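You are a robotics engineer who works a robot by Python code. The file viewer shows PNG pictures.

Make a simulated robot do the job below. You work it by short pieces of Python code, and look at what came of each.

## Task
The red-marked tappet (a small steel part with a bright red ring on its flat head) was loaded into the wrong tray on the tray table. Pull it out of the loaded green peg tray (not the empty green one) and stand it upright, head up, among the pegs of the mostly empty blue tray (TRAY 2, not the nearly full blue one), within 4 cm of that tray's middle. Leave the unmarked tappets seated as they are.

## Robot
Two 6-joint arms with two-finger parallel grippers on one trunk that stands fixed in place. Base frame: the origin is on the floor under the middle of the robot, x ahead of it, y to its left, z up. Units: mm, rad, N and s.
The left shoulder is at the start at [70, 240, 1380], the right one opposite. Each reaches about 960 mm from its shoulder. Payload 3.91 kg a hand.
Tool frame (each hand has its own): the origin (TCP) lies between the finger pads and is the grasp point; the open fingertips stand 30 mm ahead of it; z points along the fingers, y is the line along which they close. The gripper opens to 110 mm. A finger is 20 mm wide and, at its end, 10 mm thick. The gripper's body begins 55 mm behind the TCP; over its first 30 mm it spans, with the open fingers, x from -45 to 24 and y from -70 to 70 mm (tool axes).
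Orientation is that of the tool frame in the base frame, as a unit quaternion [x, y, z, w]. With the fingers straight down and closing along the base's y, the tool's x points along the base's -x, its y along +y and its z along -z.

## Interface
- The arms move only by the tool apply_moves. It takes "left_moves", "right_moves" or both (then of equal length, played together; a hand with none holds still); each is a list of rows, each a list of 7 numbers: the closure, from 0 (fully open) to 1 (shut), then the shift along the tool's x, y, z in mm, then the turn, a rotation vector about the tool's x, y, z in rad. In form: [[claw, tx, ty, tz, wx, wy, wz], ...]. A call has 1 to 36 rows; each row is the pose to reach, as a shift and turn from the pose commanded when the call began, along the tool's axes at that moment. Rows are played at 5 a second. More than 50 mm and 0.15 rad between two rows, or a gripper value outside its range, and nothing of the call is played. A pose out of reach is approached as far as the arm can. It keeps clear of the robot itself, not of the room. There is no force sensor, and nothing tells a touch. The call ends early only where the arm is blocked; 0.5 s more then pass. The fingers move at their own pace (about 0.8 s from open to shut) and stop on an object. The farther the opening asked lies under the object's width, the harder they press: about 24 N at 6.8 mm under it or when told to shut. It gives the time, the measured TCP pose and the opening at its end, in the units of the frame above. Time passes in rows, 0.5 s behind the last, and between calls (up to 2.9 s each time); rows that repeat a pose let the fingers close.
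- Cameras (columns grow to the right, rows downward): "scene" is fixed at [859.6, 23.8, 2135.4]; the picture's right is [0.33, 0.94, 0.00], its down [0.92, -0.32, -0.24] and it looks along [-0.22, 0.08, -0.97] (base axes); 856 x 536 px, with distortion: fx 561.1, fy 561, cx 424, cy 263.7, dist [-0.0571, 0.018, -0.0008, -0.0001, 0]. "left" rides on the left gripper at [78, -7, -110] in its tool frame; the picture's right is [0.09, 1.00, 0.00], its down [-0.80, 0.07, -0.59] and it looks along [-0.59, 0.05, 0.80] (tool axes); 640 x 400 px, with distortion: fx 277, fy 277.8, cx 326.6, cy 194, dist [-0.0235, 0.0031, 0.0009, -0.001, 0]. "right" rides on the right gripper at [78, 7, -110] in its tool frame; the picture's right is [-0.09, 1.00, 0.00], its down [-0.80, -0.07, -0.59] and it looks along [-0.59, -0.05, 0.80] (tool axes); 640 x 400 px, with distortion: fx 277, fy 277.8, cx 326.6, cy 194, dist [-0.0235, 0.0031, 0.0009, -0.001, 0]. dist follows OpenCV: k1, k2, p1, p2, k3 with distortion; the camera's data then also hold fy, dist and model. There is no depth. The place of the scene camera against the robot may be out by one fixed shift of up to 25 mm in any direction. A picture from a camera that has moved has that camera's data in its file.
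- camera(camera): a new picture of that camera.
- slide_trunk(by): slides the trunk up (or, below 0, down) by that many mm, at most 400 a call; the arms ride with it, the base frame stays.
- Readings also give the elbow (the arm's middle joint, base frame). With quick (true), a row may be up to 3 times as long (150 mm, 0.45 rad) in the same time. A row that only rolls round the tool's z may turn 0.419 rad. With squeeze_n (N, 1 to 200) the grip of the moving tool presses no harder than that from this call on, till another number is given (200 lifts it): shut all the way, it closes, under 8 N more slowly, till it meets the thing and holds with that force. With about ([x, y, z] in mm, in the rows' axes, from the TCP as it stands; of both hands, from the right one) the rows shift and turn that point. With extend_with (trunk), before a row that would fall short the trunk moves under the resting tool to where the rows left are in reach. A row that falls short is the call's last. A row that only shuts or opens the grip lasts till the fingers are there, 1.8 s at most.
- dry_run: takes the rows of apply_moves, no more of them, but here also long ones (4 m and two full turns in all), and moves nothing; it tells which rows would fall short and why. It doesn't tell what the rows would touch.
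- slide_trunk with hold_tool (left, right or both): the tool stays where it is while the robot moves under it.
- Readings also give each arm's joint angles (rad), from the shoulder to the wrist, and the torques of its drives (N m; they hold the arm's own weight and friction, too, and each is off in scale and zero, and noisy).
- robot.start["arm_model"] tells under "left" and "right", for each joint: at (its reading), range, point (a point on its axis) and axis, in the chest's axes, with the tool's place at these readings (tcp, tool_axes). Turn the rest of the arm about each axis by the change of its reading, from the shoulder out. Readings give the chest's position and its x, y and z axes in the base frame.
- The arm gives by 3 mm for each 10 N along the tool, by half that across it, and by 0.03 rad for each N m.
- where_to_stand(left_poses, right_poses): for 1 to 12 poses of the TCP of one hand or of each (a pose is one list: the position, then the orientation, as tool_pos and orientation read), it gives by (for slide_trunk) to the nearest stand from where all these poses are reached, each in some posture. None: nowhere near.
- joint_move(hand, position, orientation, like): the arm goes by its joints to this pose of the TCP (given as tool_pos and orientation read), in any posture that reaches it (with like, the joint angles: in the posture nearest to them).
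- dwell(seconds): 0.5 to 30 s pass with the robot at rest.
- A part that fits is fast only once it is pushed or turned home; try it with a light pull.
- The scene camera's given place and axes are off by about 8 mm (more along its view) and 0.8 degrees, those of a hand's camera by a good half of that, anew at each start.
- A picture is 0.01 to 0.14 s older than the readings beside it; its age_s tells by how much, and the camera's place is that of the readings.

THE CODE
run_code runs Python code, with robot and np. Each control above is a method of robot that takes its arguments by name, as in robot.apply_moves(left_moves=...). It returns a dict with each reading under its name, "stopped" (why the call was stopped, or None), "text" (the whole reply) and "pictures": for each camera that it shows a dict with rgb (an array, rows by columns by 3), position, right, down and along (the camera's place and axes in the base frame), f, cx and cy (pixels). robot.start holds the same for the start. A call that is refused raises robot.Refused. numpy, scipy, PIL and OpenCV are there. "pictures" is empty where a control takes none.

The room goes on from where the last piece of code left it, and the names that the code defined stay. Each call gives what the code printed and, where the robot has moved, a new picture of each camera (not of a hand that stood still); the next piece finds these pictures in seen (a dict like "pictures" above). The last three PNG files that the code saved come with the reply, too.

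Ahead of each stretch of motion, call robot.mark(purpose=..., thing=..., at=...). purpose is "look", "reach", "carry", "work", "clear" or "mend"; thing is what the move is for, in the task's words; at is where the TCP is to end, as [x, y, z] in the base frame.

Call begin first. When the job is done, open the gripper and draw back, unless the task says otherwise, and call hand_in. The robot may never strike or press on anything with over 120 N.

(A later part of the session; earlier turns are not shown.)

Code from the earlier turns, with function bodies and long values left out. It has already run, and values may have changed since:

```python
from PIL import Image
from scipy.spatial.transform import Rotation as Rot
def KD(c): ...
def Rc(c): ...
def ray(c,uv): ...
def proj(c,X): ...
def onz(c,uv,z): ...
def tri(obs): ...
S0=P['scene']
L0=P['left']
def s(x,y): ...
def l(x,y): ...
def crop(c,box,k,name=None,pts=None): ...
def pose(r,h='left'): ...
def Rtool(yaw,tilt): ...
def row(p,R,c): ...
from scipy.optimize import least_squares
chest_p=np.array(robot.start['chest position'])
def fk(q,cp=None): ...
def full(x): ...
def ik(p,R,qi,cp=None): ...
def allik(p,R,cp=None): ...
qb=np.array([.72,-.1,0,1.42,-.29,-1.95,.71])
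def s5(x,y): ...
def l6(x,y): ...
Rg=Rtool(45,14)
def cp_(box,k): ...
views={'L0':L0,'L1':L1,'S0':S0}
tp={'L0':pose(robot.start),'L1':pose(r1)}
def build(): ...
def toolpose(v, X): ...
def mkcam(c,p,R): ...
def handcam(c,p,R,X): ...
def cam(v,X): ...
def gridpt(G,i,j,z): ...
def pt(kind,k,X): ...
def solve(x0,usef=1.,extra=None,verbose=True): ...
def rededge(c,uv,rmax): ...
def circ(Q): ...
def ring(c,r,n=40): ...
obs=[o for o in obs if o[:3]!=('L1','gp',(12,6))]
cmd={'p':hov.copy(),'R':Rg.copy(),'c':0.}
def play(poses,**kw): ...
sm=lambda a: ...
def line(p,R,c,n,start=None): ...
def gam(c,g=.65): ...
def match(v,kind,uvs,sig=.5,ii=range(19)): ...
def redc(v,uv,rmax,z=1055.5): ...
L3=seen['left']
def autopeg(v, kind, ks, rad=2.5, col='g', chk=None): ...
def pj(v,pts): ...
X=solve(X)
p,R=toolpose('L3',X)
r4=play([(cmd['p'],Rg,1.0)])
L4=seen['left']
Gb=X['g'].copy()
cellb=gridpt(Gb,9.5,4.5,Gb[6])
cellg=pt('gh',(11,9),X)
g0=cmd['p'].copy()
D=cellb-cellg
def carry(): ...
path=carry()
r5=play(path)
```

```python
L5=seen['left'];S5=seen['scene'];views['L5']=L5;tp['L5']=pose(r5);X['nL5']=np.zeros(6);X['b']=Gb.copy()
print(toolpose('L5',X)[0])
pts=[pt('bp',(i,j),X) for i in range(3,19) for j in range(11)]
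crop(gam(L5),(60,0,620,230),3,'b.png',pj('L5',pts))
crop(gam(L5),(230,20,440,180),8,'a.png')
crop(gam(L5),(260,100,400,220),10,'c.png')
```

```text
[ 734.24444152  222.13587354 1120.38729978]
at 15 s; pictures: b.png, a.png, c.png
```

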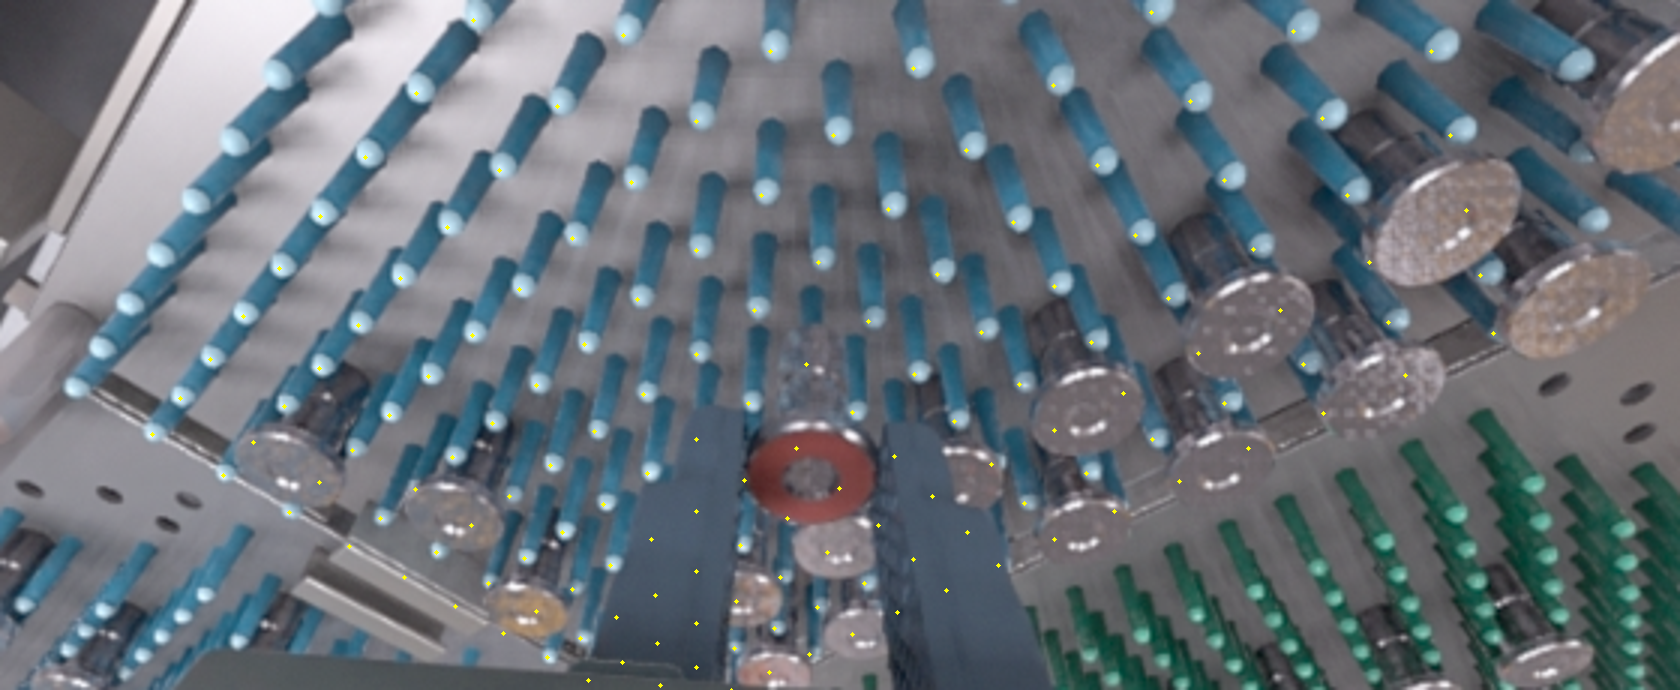

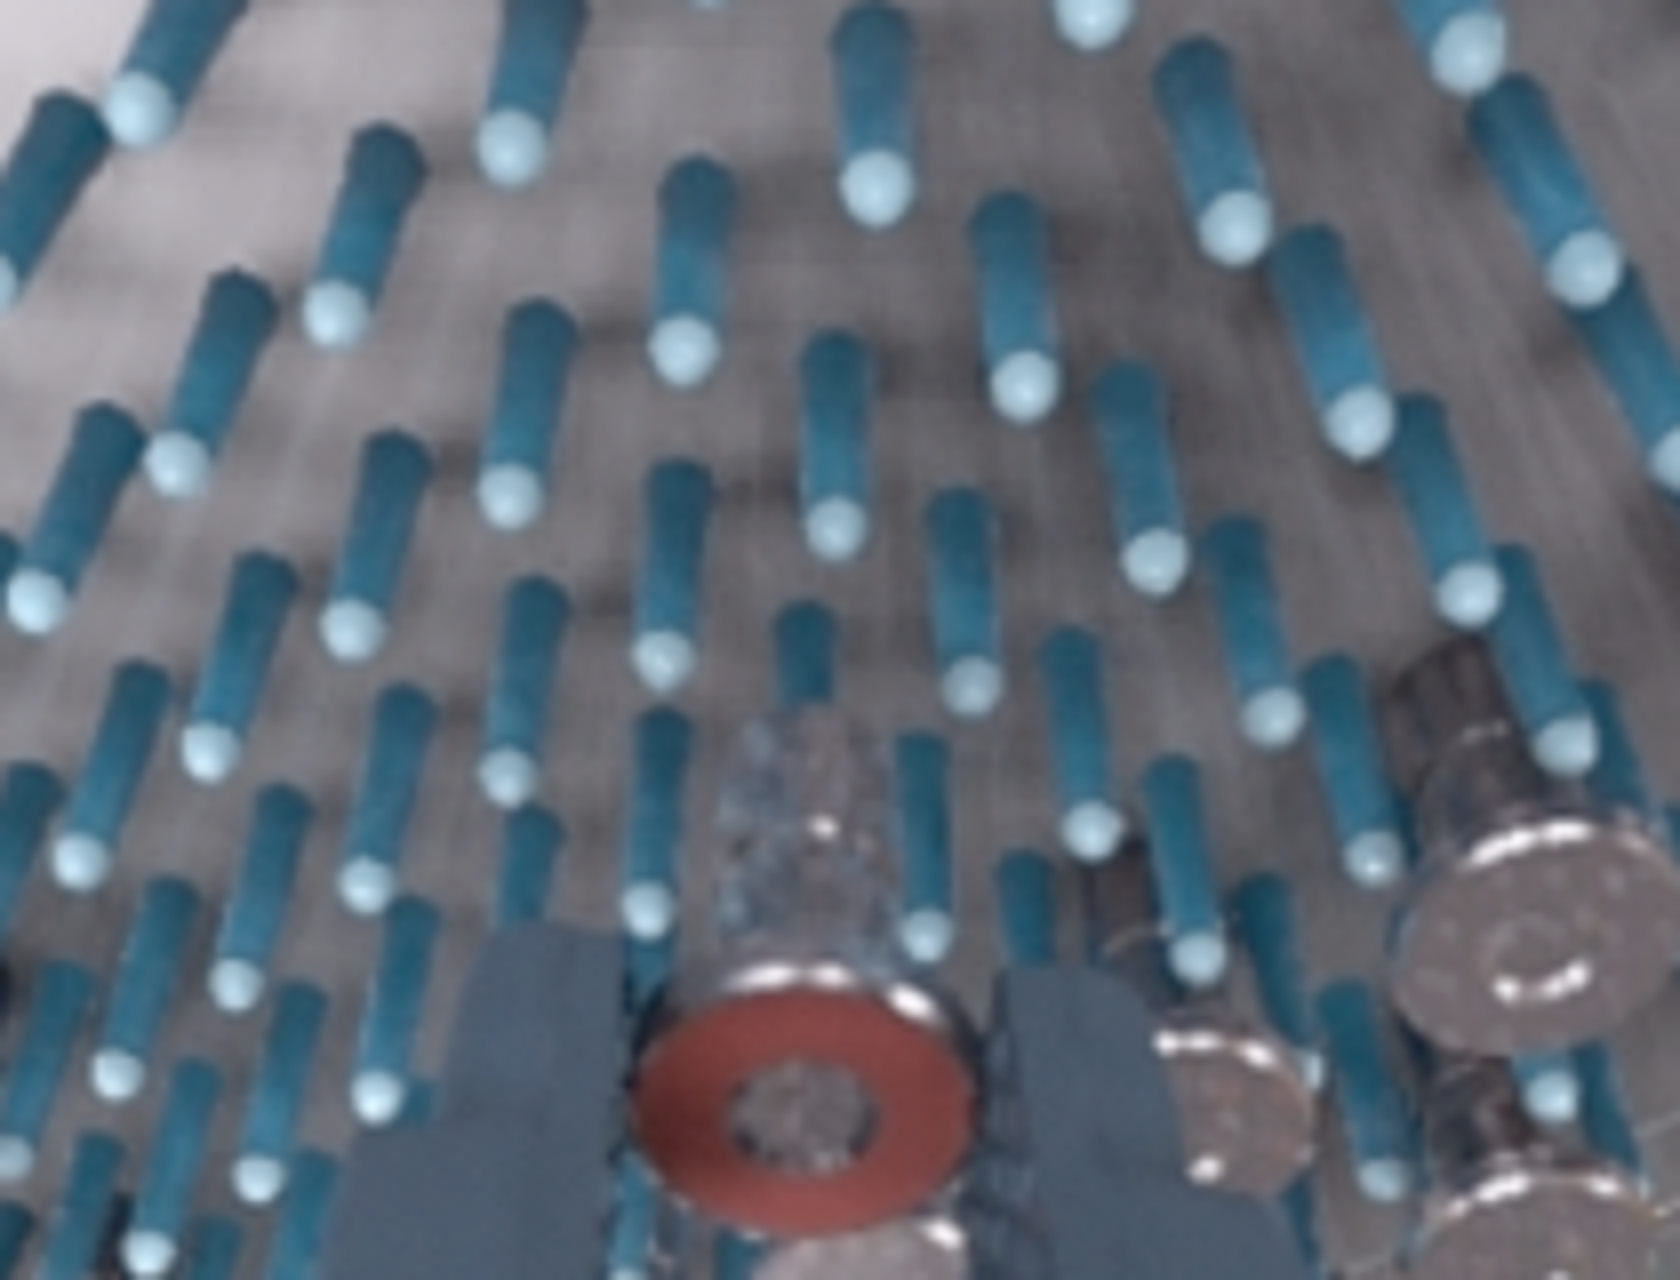

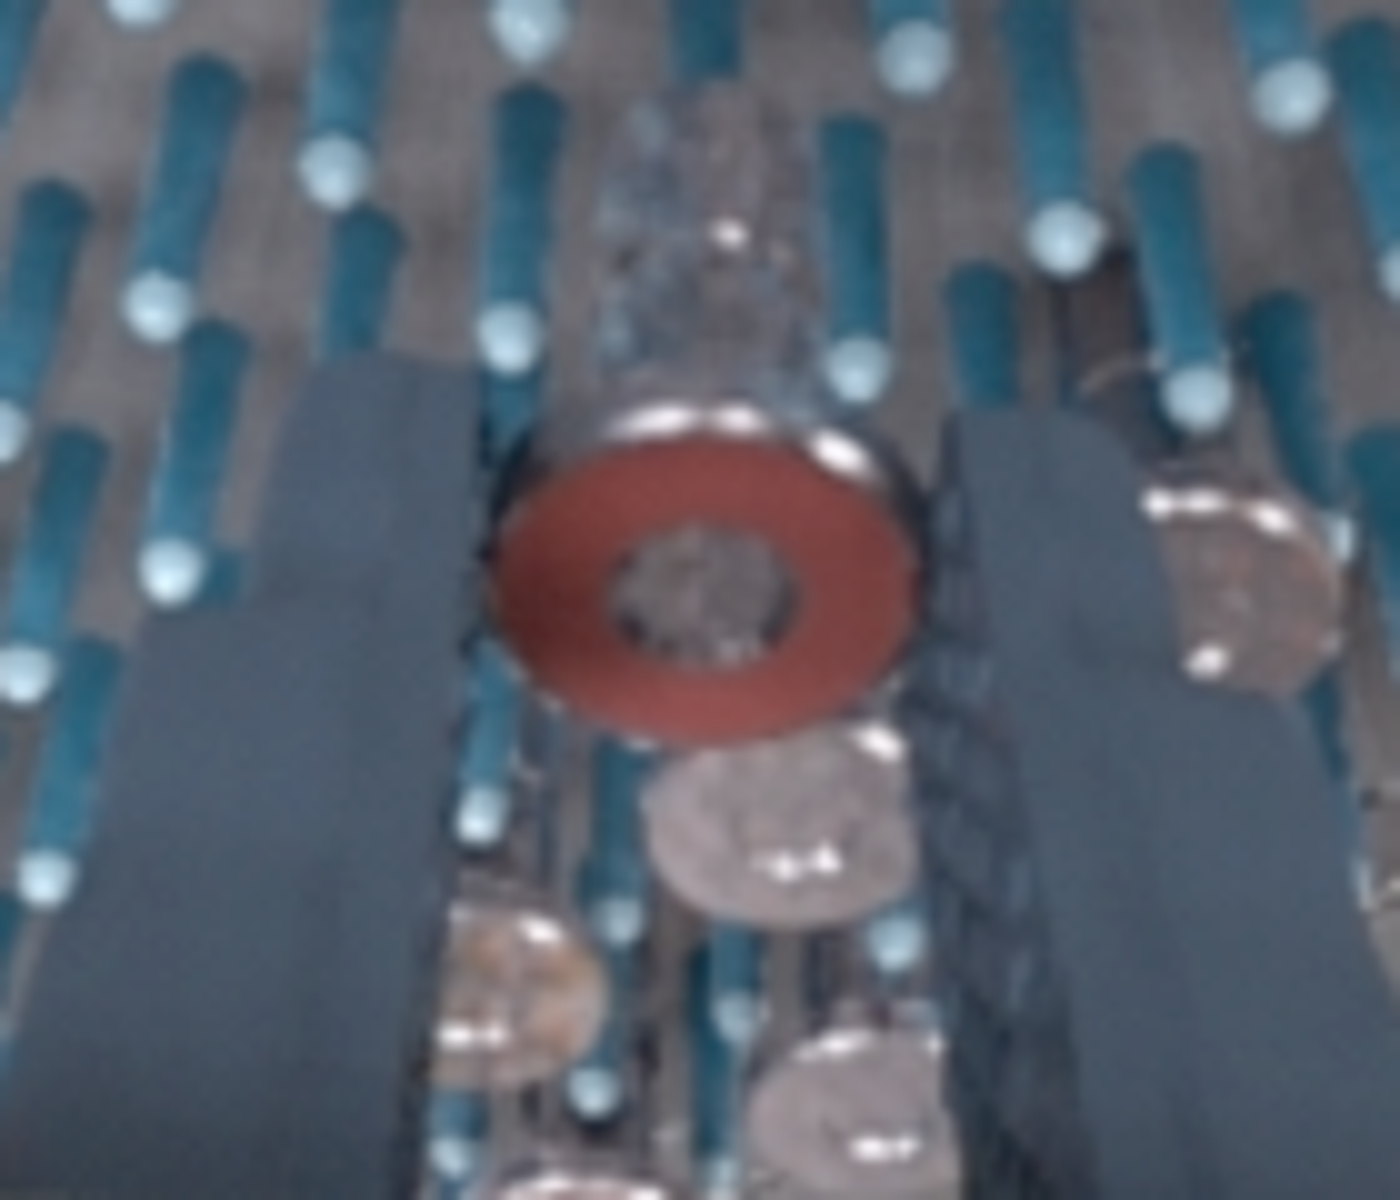

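```python
a5=cp_((230,20),8);b5=cp_((60,0),3);bb0=cp_((60,110),10)
def match(v,kind,uvs,sig=.5,tol=4.5):
    ks=[(i,j) for i in range(19) for j in range(-1,11)];pp=proj(cam(v,X),np.array([pt(kind,k,X) for k in ks]))
    for u in uvs:
        d=np.linalg.norm(pp-u,axis=1);m=np.nanargmin(d)
        if d[m]<tol: obs.append((v,kind,ks[m],u,sig))
        else: print('no match',v,u,d[m])
match('L5','bp',[a5(*u) for u in [(139,110),(511,148),(877,187),(1235,228),(1584,267),(335,314),(684,349),(1025,386),(1360,423),(177,464),(510,494),(835,527),(1154,562),(1470,594),(37,601),(352,629),(663,658),(971,686),(1273,716),(210,750),(508,776),(1091,829),(1372,857),(80,861),(366,884),(648,909),(927,935),(1197,958),(236,985),(117,1073),(377,1096),(258,1178)]]+[b5(*u) for u in [(279,73),(235,140),(161,253),(77,386),(155,430),(420,87),(283,263),(1304,24),(1443,43),(1577,63),(1462,128),(1332,112),(1595,217),(1198,94),(1398,316),(629,26),(775,44)]])
match('L0','bp',[bb0(*u) for u in [(350,272),(519,285),(682,298),(88,393),(250,408),(572,428),(735,443),(895,455),(156,533),(66,651),(219,664),(128,774),(280,786),(427,795),(50,879),(192,888),(108,989),(247,998),(385,1006)]])
match('S0','bp',[s(*u) for u in [(243,433),(180,578),(205,641),(244,743),(284,848),(323,954),(366,1061),(380,1099),(488,1057),(774,951),(663,991),(409,377),(510,339),(403,690),(470,803)]],tol=3)
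X=solve(X)
p5,R5=toolpose('L5',X)
cellb=gridpt(X['b'],9.5,4.5,X['b'][5]);print('cell',cellb,'tool',p5,'cmd',cmd['p'])
posts=np.array([onz(cam('S0',X),s(*u),1059) for u in [(113,441),(527,298),(815,964),(376,1133)]]);print(posts.round(1),posts.mean(0))
# held tappet: ring pose from its edge, in L4 (still seated) and L5
hc=handcam(L0,np.zeros(3),np.eye(3),X)
p3,R3=toolpose('L3',X);up_t=R3.T@[0,0,1]
for nm,c in (('L3',L3),('L4',L4),('L5',L5)):
    eo,ei=rededge(c,np.array([331,159.]),27)
    def f(x):
        n=Rot.from_rotvec([x[3],x[4],0]).apply(up_t);d=ray(hc,eo);t=((x[:3]-hc['position'])@n)/(d@n);Q=hc['position']+d*t[:,None]
        return np.linalg.norm(Q-x[:3],axis=1)-11.1
    r=least_squares(f,[0,0,24,0,0],loss='soft_l1',f_scale=.15);print(nm,r.x.round(3),np.std(r.fun).round(3))
head_t=np.array([0,0,23.7]);head=p5+R5@head_t;foot=head-38.3*(R5@up_t);print('head',head,'foot',foot)
crop(gam(L5,1),(290,80,380,190),12,'a.png',np.vstack([pj('L5',ring(foot,7)),pj('L5',ring(head,11.2)),pj('L5',[pt('bp',k,X) for k in [(9,4),(9,5),(10,4),(10,5)]])]))
```

```text
no match L5 [540.66666667  14.        ] 4.7420120681154785
no match L5 [585.33333333  20.66666667] 4.847620745394946
no match L5 [547.          42.33333333] 4.722602992995921
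no match L5 [591.33333333  72.        ] 5.005914554853757
no match S0 [444.625 274.125] 3.0142773878222493
no match S0 [500.375 302.125] 4.031233955751384
no match S0 [517.125 330.375] 3.2057211221778594
code11:65: RuntimeWarning: invalid value encountered in sqrt
  X=un(r.x);sd=un(np.sqrt(np.diag(np.linalg.pinv(r.jac.T@r.jac))))
cost 80.02806831997901 614
he [-6.3769 -1.444   2.8639 -0.0008  0.0099 -0.0048] sd [0.3757 0.3805 0.5092 0.002  0.002  0.0019]
sc [ -0.2016   1.8033 -20.5185  -0.0181   0.022   -0.0126] sd [5.1621 4.0247 2.9426 0.0038 0.0045 0.0021]
g [ 566.1486  403.4107   -0.0019   17.9691   17.9402 1044.2411 1054.7604   -0.0005   -0.0014] sd [0.5567 0.5681 0.0021 0.0375 0.0379 0.748  0.7917 0.0022 0.0019]
nL0 [ 0.3498  1.1896 -0.0481  0.0005  0.0003 -0.0003] sd [0.5106 0.6527 0.4868 0.0013 0.0014 0.0011]
nL1 [-0.2541  0.1257  0.5222  0.0002  0.0003 -0.0006] sd [0.3681 0.3685 0.3945 0.0012 0.0013 0.001 ]
nL2 [-0.5997 -0.3419 -0.3461  0.0001  0.0005  0.0014] sd [0.3564 0.3479 0.3638 0.0013 0.0013 0.001 ]
nL3 [-0.1667 -0.3627  0.2468  0.0002 -0.0004  0.0009] sd [0.3636 0.3563 0.3702 0.0013 0.0012 0.001 ]
nL5 [ 0.7154 -0.3059 -0.3273 -0.001  -0.0007 -0.0011] sd [0.6026 0.5386 0.5361 0.0015 0.0014 0.0013]
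b [ 566.6179  145.2897   -0.0023   17.9884   17.9702 1043.5359  903.5601    0.0015   -0.0008] sd [0.8552 0.7411 0.0022 0.0451 0.0479 0.8661    nan 0.0027 0.0023]
('fing', np.float64(9.3), -1, 110.2) [-0.1  0.1]
('fing', np.float64(-9.3), -1, 110.2) [ 0.4 -0.5]
('fing', np.float64(9.3), 1, 110.2) [ 0.1 -0.3]
('fing', np.float64(-9.3), 1, 110.2) [-0.2  0.6]
('fing', 9.3, -1, 32.8) [0.9 1.2]
('fing', 9.3, 1, 32.8) [-1.1 -0.3]
('fing', -9.3, 1, 32.8) [-0.6 -0.4]
cell [ 737.69145567  225.76598201 1043.78720167] tool [ 734.9598584   221.82997986 1120.06001596] cmd [ 735.69764954  221.23957147 1121.31249725]
[[ 551.8  118.  1059. ]
 [ 553.6  337.  1059. ]
 [ 902.4  336.3 1059. ]
 [ 902.7  117.5 1059. ]] [ 727.64321283  227.20243403 1059.        ]
L3 [ 0.109  0.781 23.473  0.008 -0.002] 0.059
L4 [-0.966  0.297 25.738 -0.017 -0.016] 0.112
L5 [-0.937  0.258 25.583 -0.019 -0.009] 0.111
head [ 738.88836317  225.87653439 1097.04084468] foot [ 738.86020869  225.69622482 1058.74127946]
at 15 s; pictures: a.png
```

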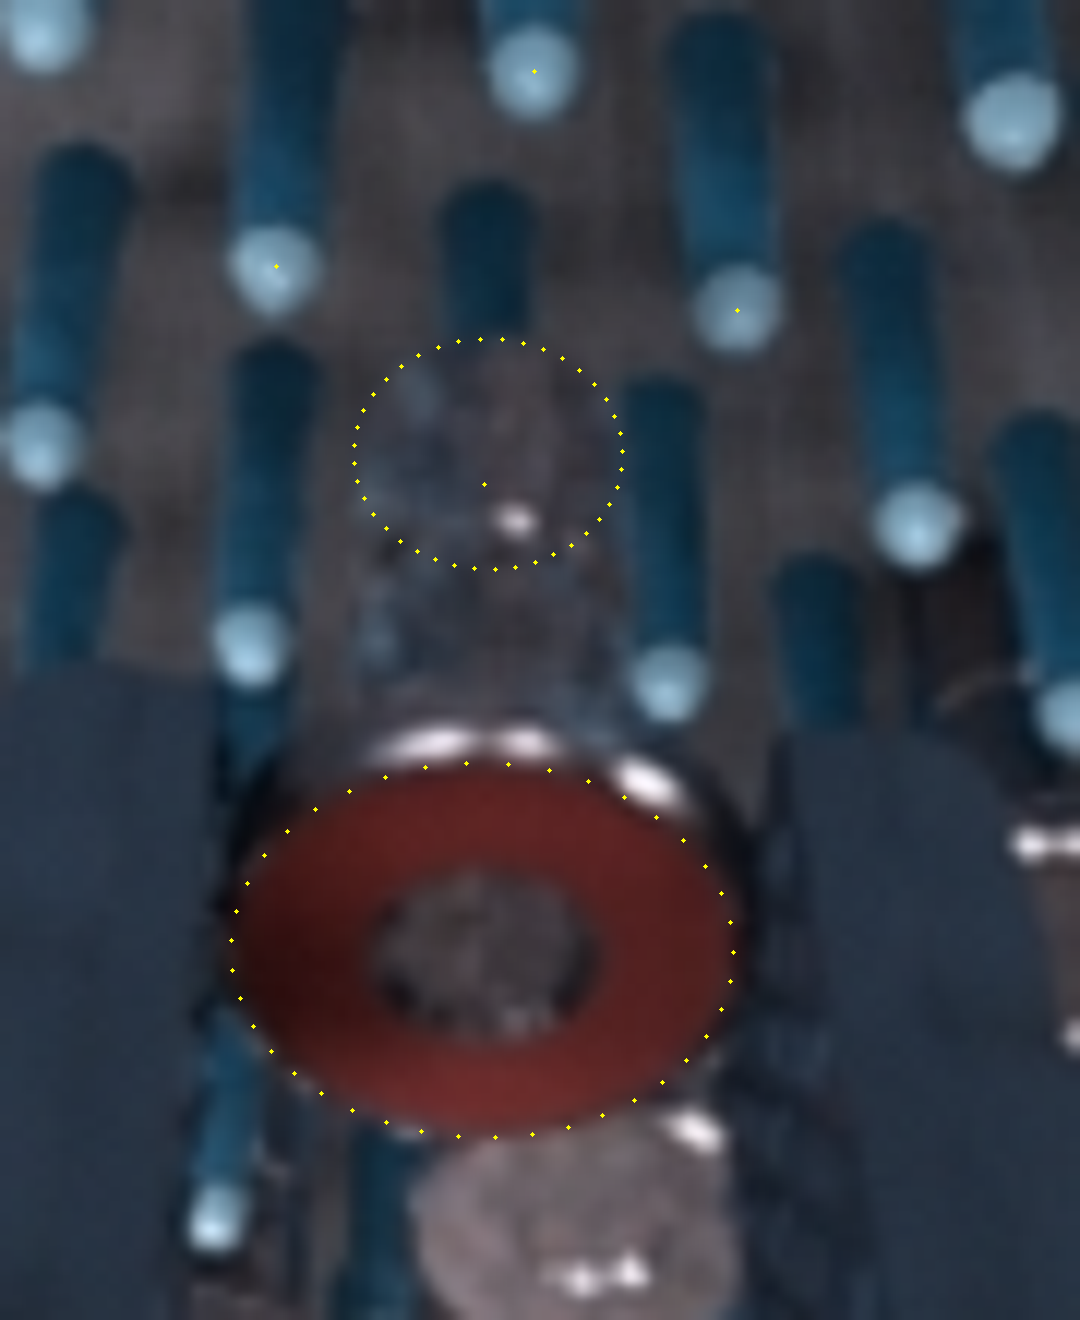

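```python
dz=(p3[2]-gridpt(X['g'],11.5,9.5,X['g'][5])[2])+cellb[2]-p5[2];print(dz)
dxy=np.r_[(cellb-(head+foot)/2)[:2],0];print(dxy)
c5=cmd['p'].copy()
robot.mark(purpose='carry',thing='red-marked tappet',at=[float(x) for x in p5+dxy+[0,0,dz]])
n=8
r6=play([(c5+dxy*min(1,k/2)+[0,0,(dz-.2)*sm(k/n)],Rg,1.) for k in range(1,n+1)])
```

```text
-42.35085182385001
[-1.18283027 -0.02039759  0.        ]
{'t': 17.1, 'stopped': None, 'left_tool_pos': [735.1, 221.2, 1080.4], 'left_orientation': [-0.381, 0.917, 0.047, 0.112], 'left_gripper_width': 23.7, 'left_joint angles': [0.75, -0.091, 0.0, 1.248, -0.255, -1.827, 0.757], 'left_joint torques': [29.91, -1.54, 0.26, 10.14, -0.01, 0.11, -0.11], 'chest position': [3.8, -1.7, 1420.4]}
cmd [ 734.5  221.2 1078.8]
at 17 s; pictures: scene, left
```

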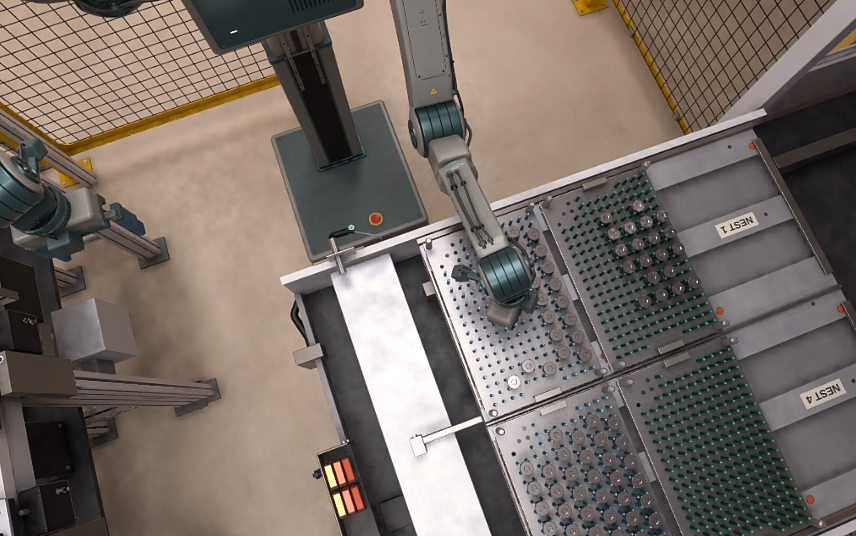

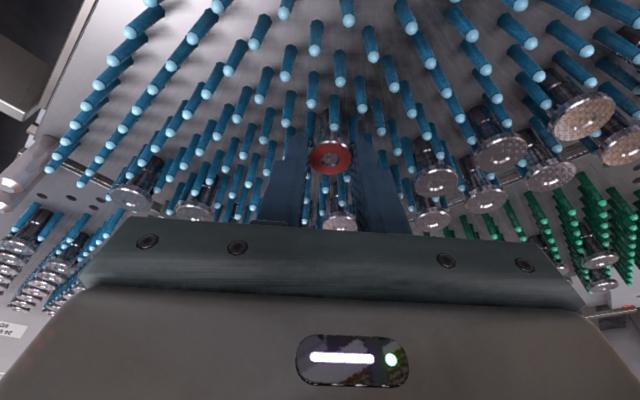

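```python
L6=seen['left'];views['L6']=L6;tp['L6']=pose(r6);X['nL6']=np.zeros(6);X['b'][6]=1054
print(toolpose('L6',X)[0])
pts=[pt('bp',(i,j),X) for i in range(3,19) for j in range(-1,11)]
crop(gam(L6),(60,0,620,230),3,'b.png',pj('L6',pts))
A=np.hstack([np.array(crop(gam(c),(285,80,380,190),8)) for c in (L4,L6)]);Image.fromarray(A).save('a.png')
```

```text
[ 734.83872067  221.76301657 1079.02662058]
at 17 s; pictures: b.png, a.png
```

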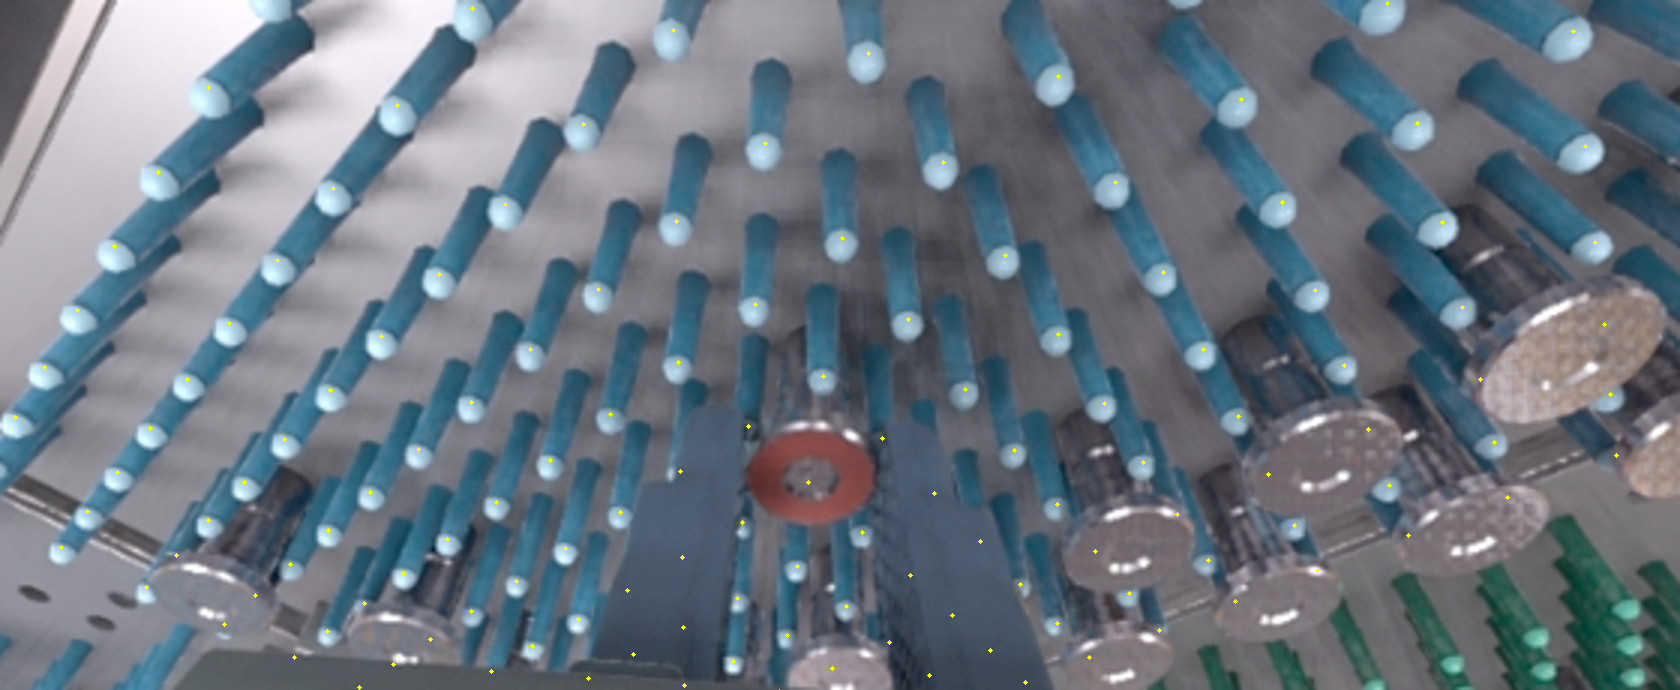

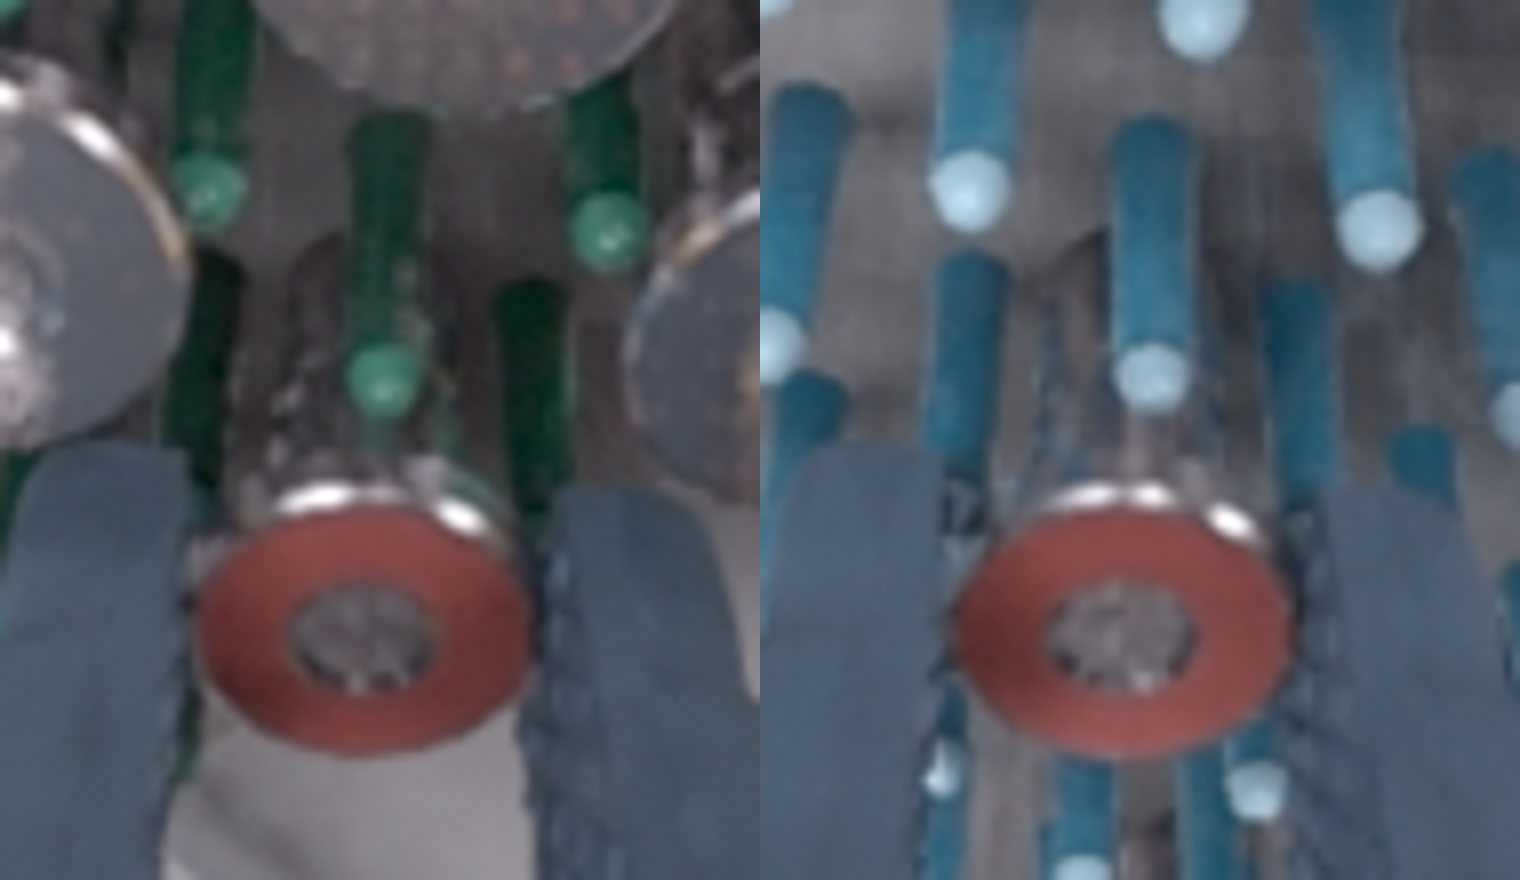

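```python
c6=cmd['p'].copy();Re=Rtool(45,28);pe=np.array([690,300,1190.])
P0=c6;P1=c6-70*Rg[:,2];P2=pe-np.array([-5,35,15]);P3=pe
w=Rot.from_matrix(Re@Rg.T).as_rotvec();n=9;ret=[]
for k in range(1,n+1):
    a=sm(k/n);b=(1-a)**3*P0+3*a*(1-a)**2*P1+3*a*a*(1-a)*P2+a**3*P3
    ret.append((b,Rot.from_rotvec(w*sm(np.clip((k-2)/(n-2),0,1))).as_matrix()@Rg,.6 if k<3 else 0.))
for a in ret: print(a[0].round(),ik(a[0],a[1],qb,chest_p+[0,0,40])[0].round(2))
d=robot.dry_run(left_moves=[row(*a) for a in ret])['text'];print(d)
if 'every row is in reach' in d:
    robot.mark(purpose='clear',thing='red-marked tappet',at=[float(x) for x in pe])
    r7=play([(c6,Rg,.6)])
    if r7['left_gripper_width']>35: r8=play(ret)
```

```text
[ 733.  220. 1085.] [ 0.76 -0.09  0.    1.24 -0.26 -1.83  0.76]
[ 730.  220. 1101.] [ 0.77 -0.1   0.    1.27 -0.26 -1.87  0.75]
[ 723.  224. 1123.] [ 0.77 -0.1   0.    1.33 -0.28 -1.92  0.73]
[ 714.  235. 1145.] [ 0.77 -0.09  0.    1.4  -0.3  -1.96  0.7 ]
[ 705.  252. 1163.] [ 0.75 -0.07  0.    1.48 -0.33 -1.98  0.66]
[ 697.  271. 1176.] [ 0.74 -0.04  0.    1.54 -0.34 -1.98  0.62]
[ 693.  287. 1184.] [ 0.73 -0.02  0.    1.59 -0.36 -1.97  0.6 ]
[ 691.  297. 1189.] [ 0.72 -0.01  0.    1.61 -0.37 -1.96  0.59]
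[ 690.  300. 1190.] [ 0.71 -0.01  0.    1.62 -0.37 -1.95  0.58]
every row is in reach
{'t': 17.9, 'stopped': None, 'left_tool_pos': [735.4, 221.8, 1077.5], 'left_orientation': [-0.381, 0.917, 0.047, 0.113], 'left_gripper_width': 43.5, 'left_joint angles': [0.749, -0.093, 0.0, 1.248, -0.257, -1.822, 0.757], 'left_joint torques': [33.96, -1.61, 0.26, 11.51, -0.01, 0.27, -0.12], 'chest position': [4.3, -1.5, 1420.3]}
cmd [ 734.5  221.2 1078.8]
{'t': 20.2, 'stopped': None, 'left_tool_pos': [689.8, 299.6, 1189.0], 'left_orientation': [-0.37, 0.898, 0.092, 0.221], 'left_gripper_width': 110.1, 'left_joint angles': [0.71, -0.003, 0.0, 1.637, -0.365, -1.963, 0.576], 'left_joint torques': [30.86, -0.88, 0.3, 9.33, -0.26, 0.62, -0.09], 'chest position': [4.0, -1.4, 1420.3]}
cmd [ 690.  300. 1190.]
at 20 s; pictures: scene, left
```

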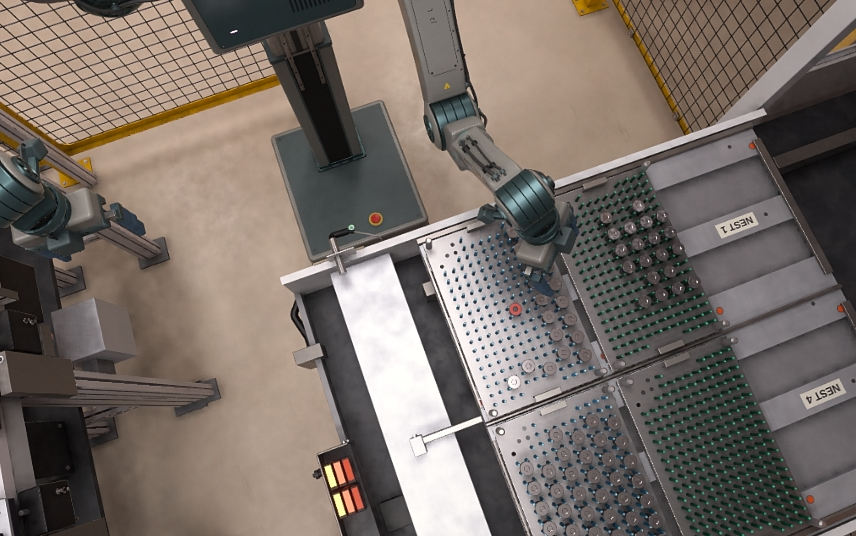

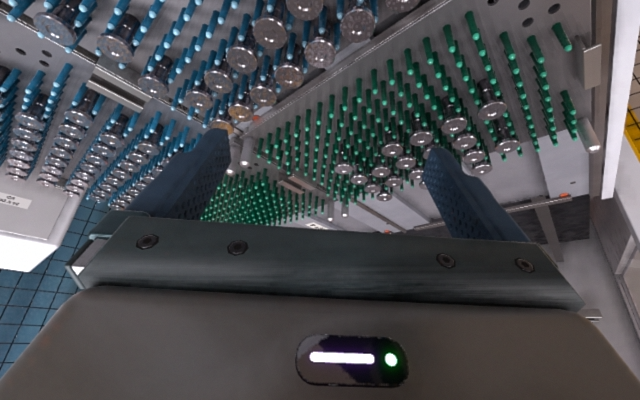

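```python
S8=seen['scene'];im=S8['rgb'].astype(float);rd=(im[...,0]-(im[...,1]+im[...,2])/2)[298:322,504:528]
yy,xx=np.nonzero(rd>rd.max()/2);u=np.array([xx.mean()+504,yy.mean()+298])
q=onz(cam('S0',X),u,1055);print(u,q,'from middle',np.linalg.norm((q-posts.mean(0))[:2]))
A=np.hstack([np.array(crop(c,(470,170,730,410),4)) for c in (S0,S8)]);Image.fromarray(A).save('a.png')
crop(S8,(490,285,545,335),16,'b.png')
```

```text
[515.06593407 308.50549451] [ 736.94071984  227.45451057 1055.        ] from middle 9.300923566869193
at 20 s; pictures: b.png
```

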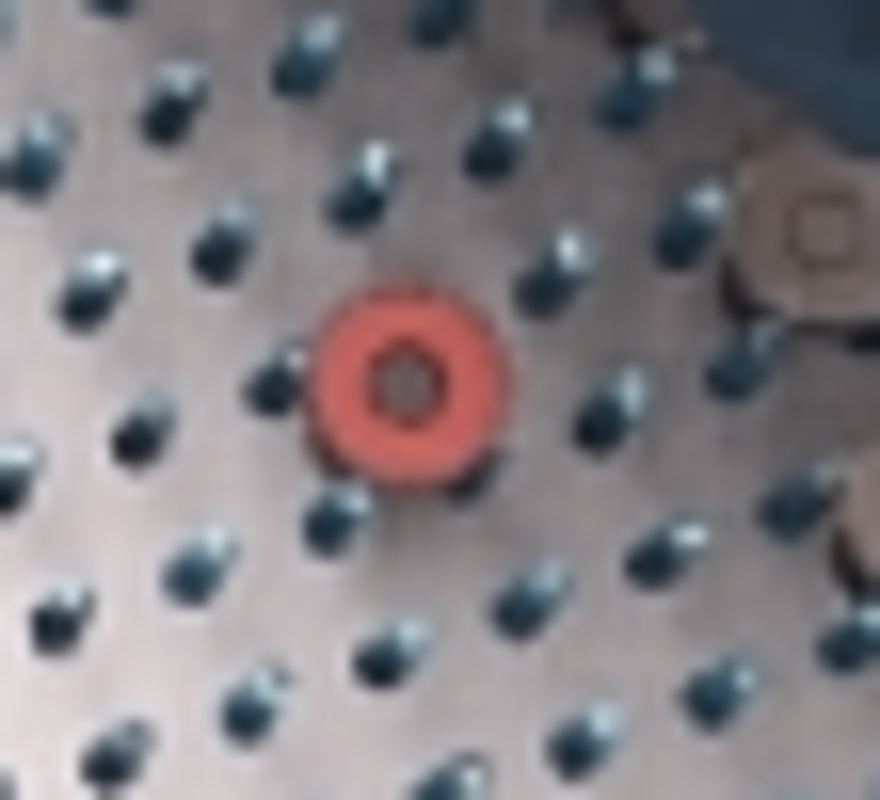

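View /workdir/runs/start0/a.png

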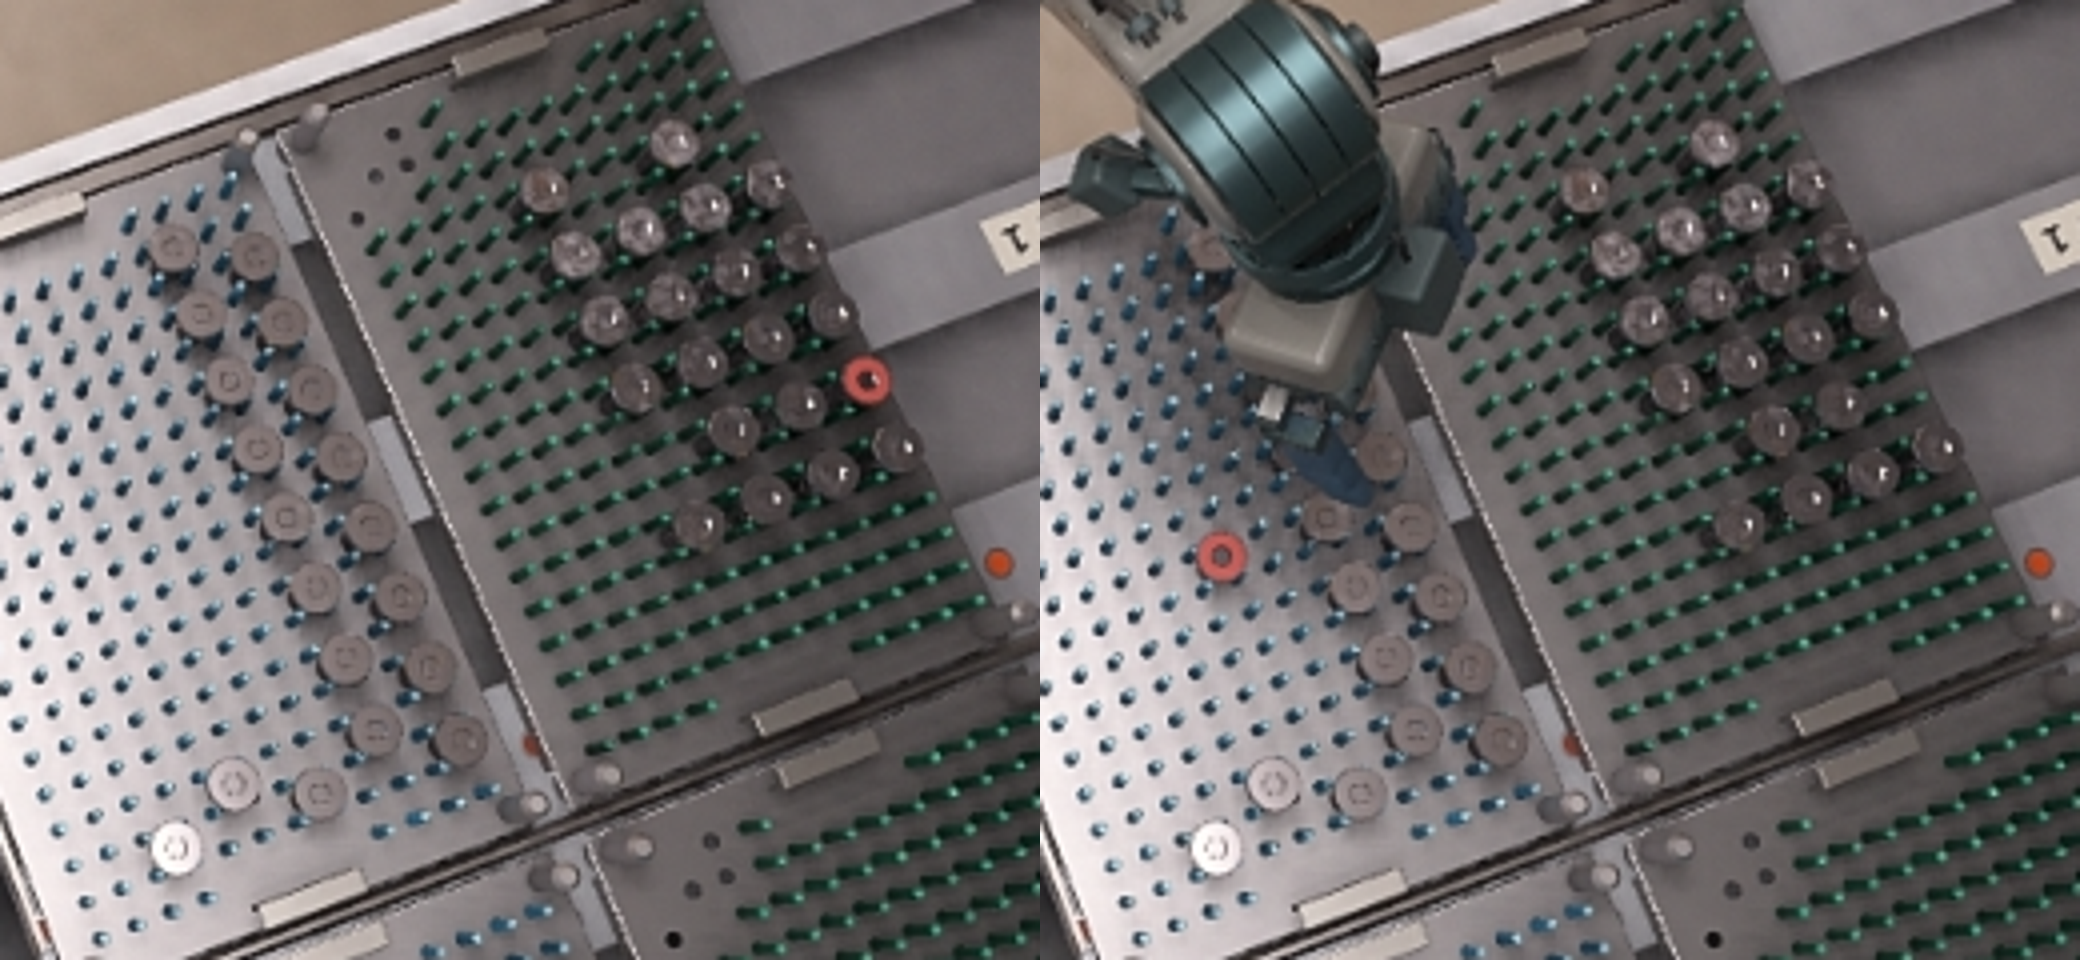

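Request:
hand_in()

```text
Handed in.
```

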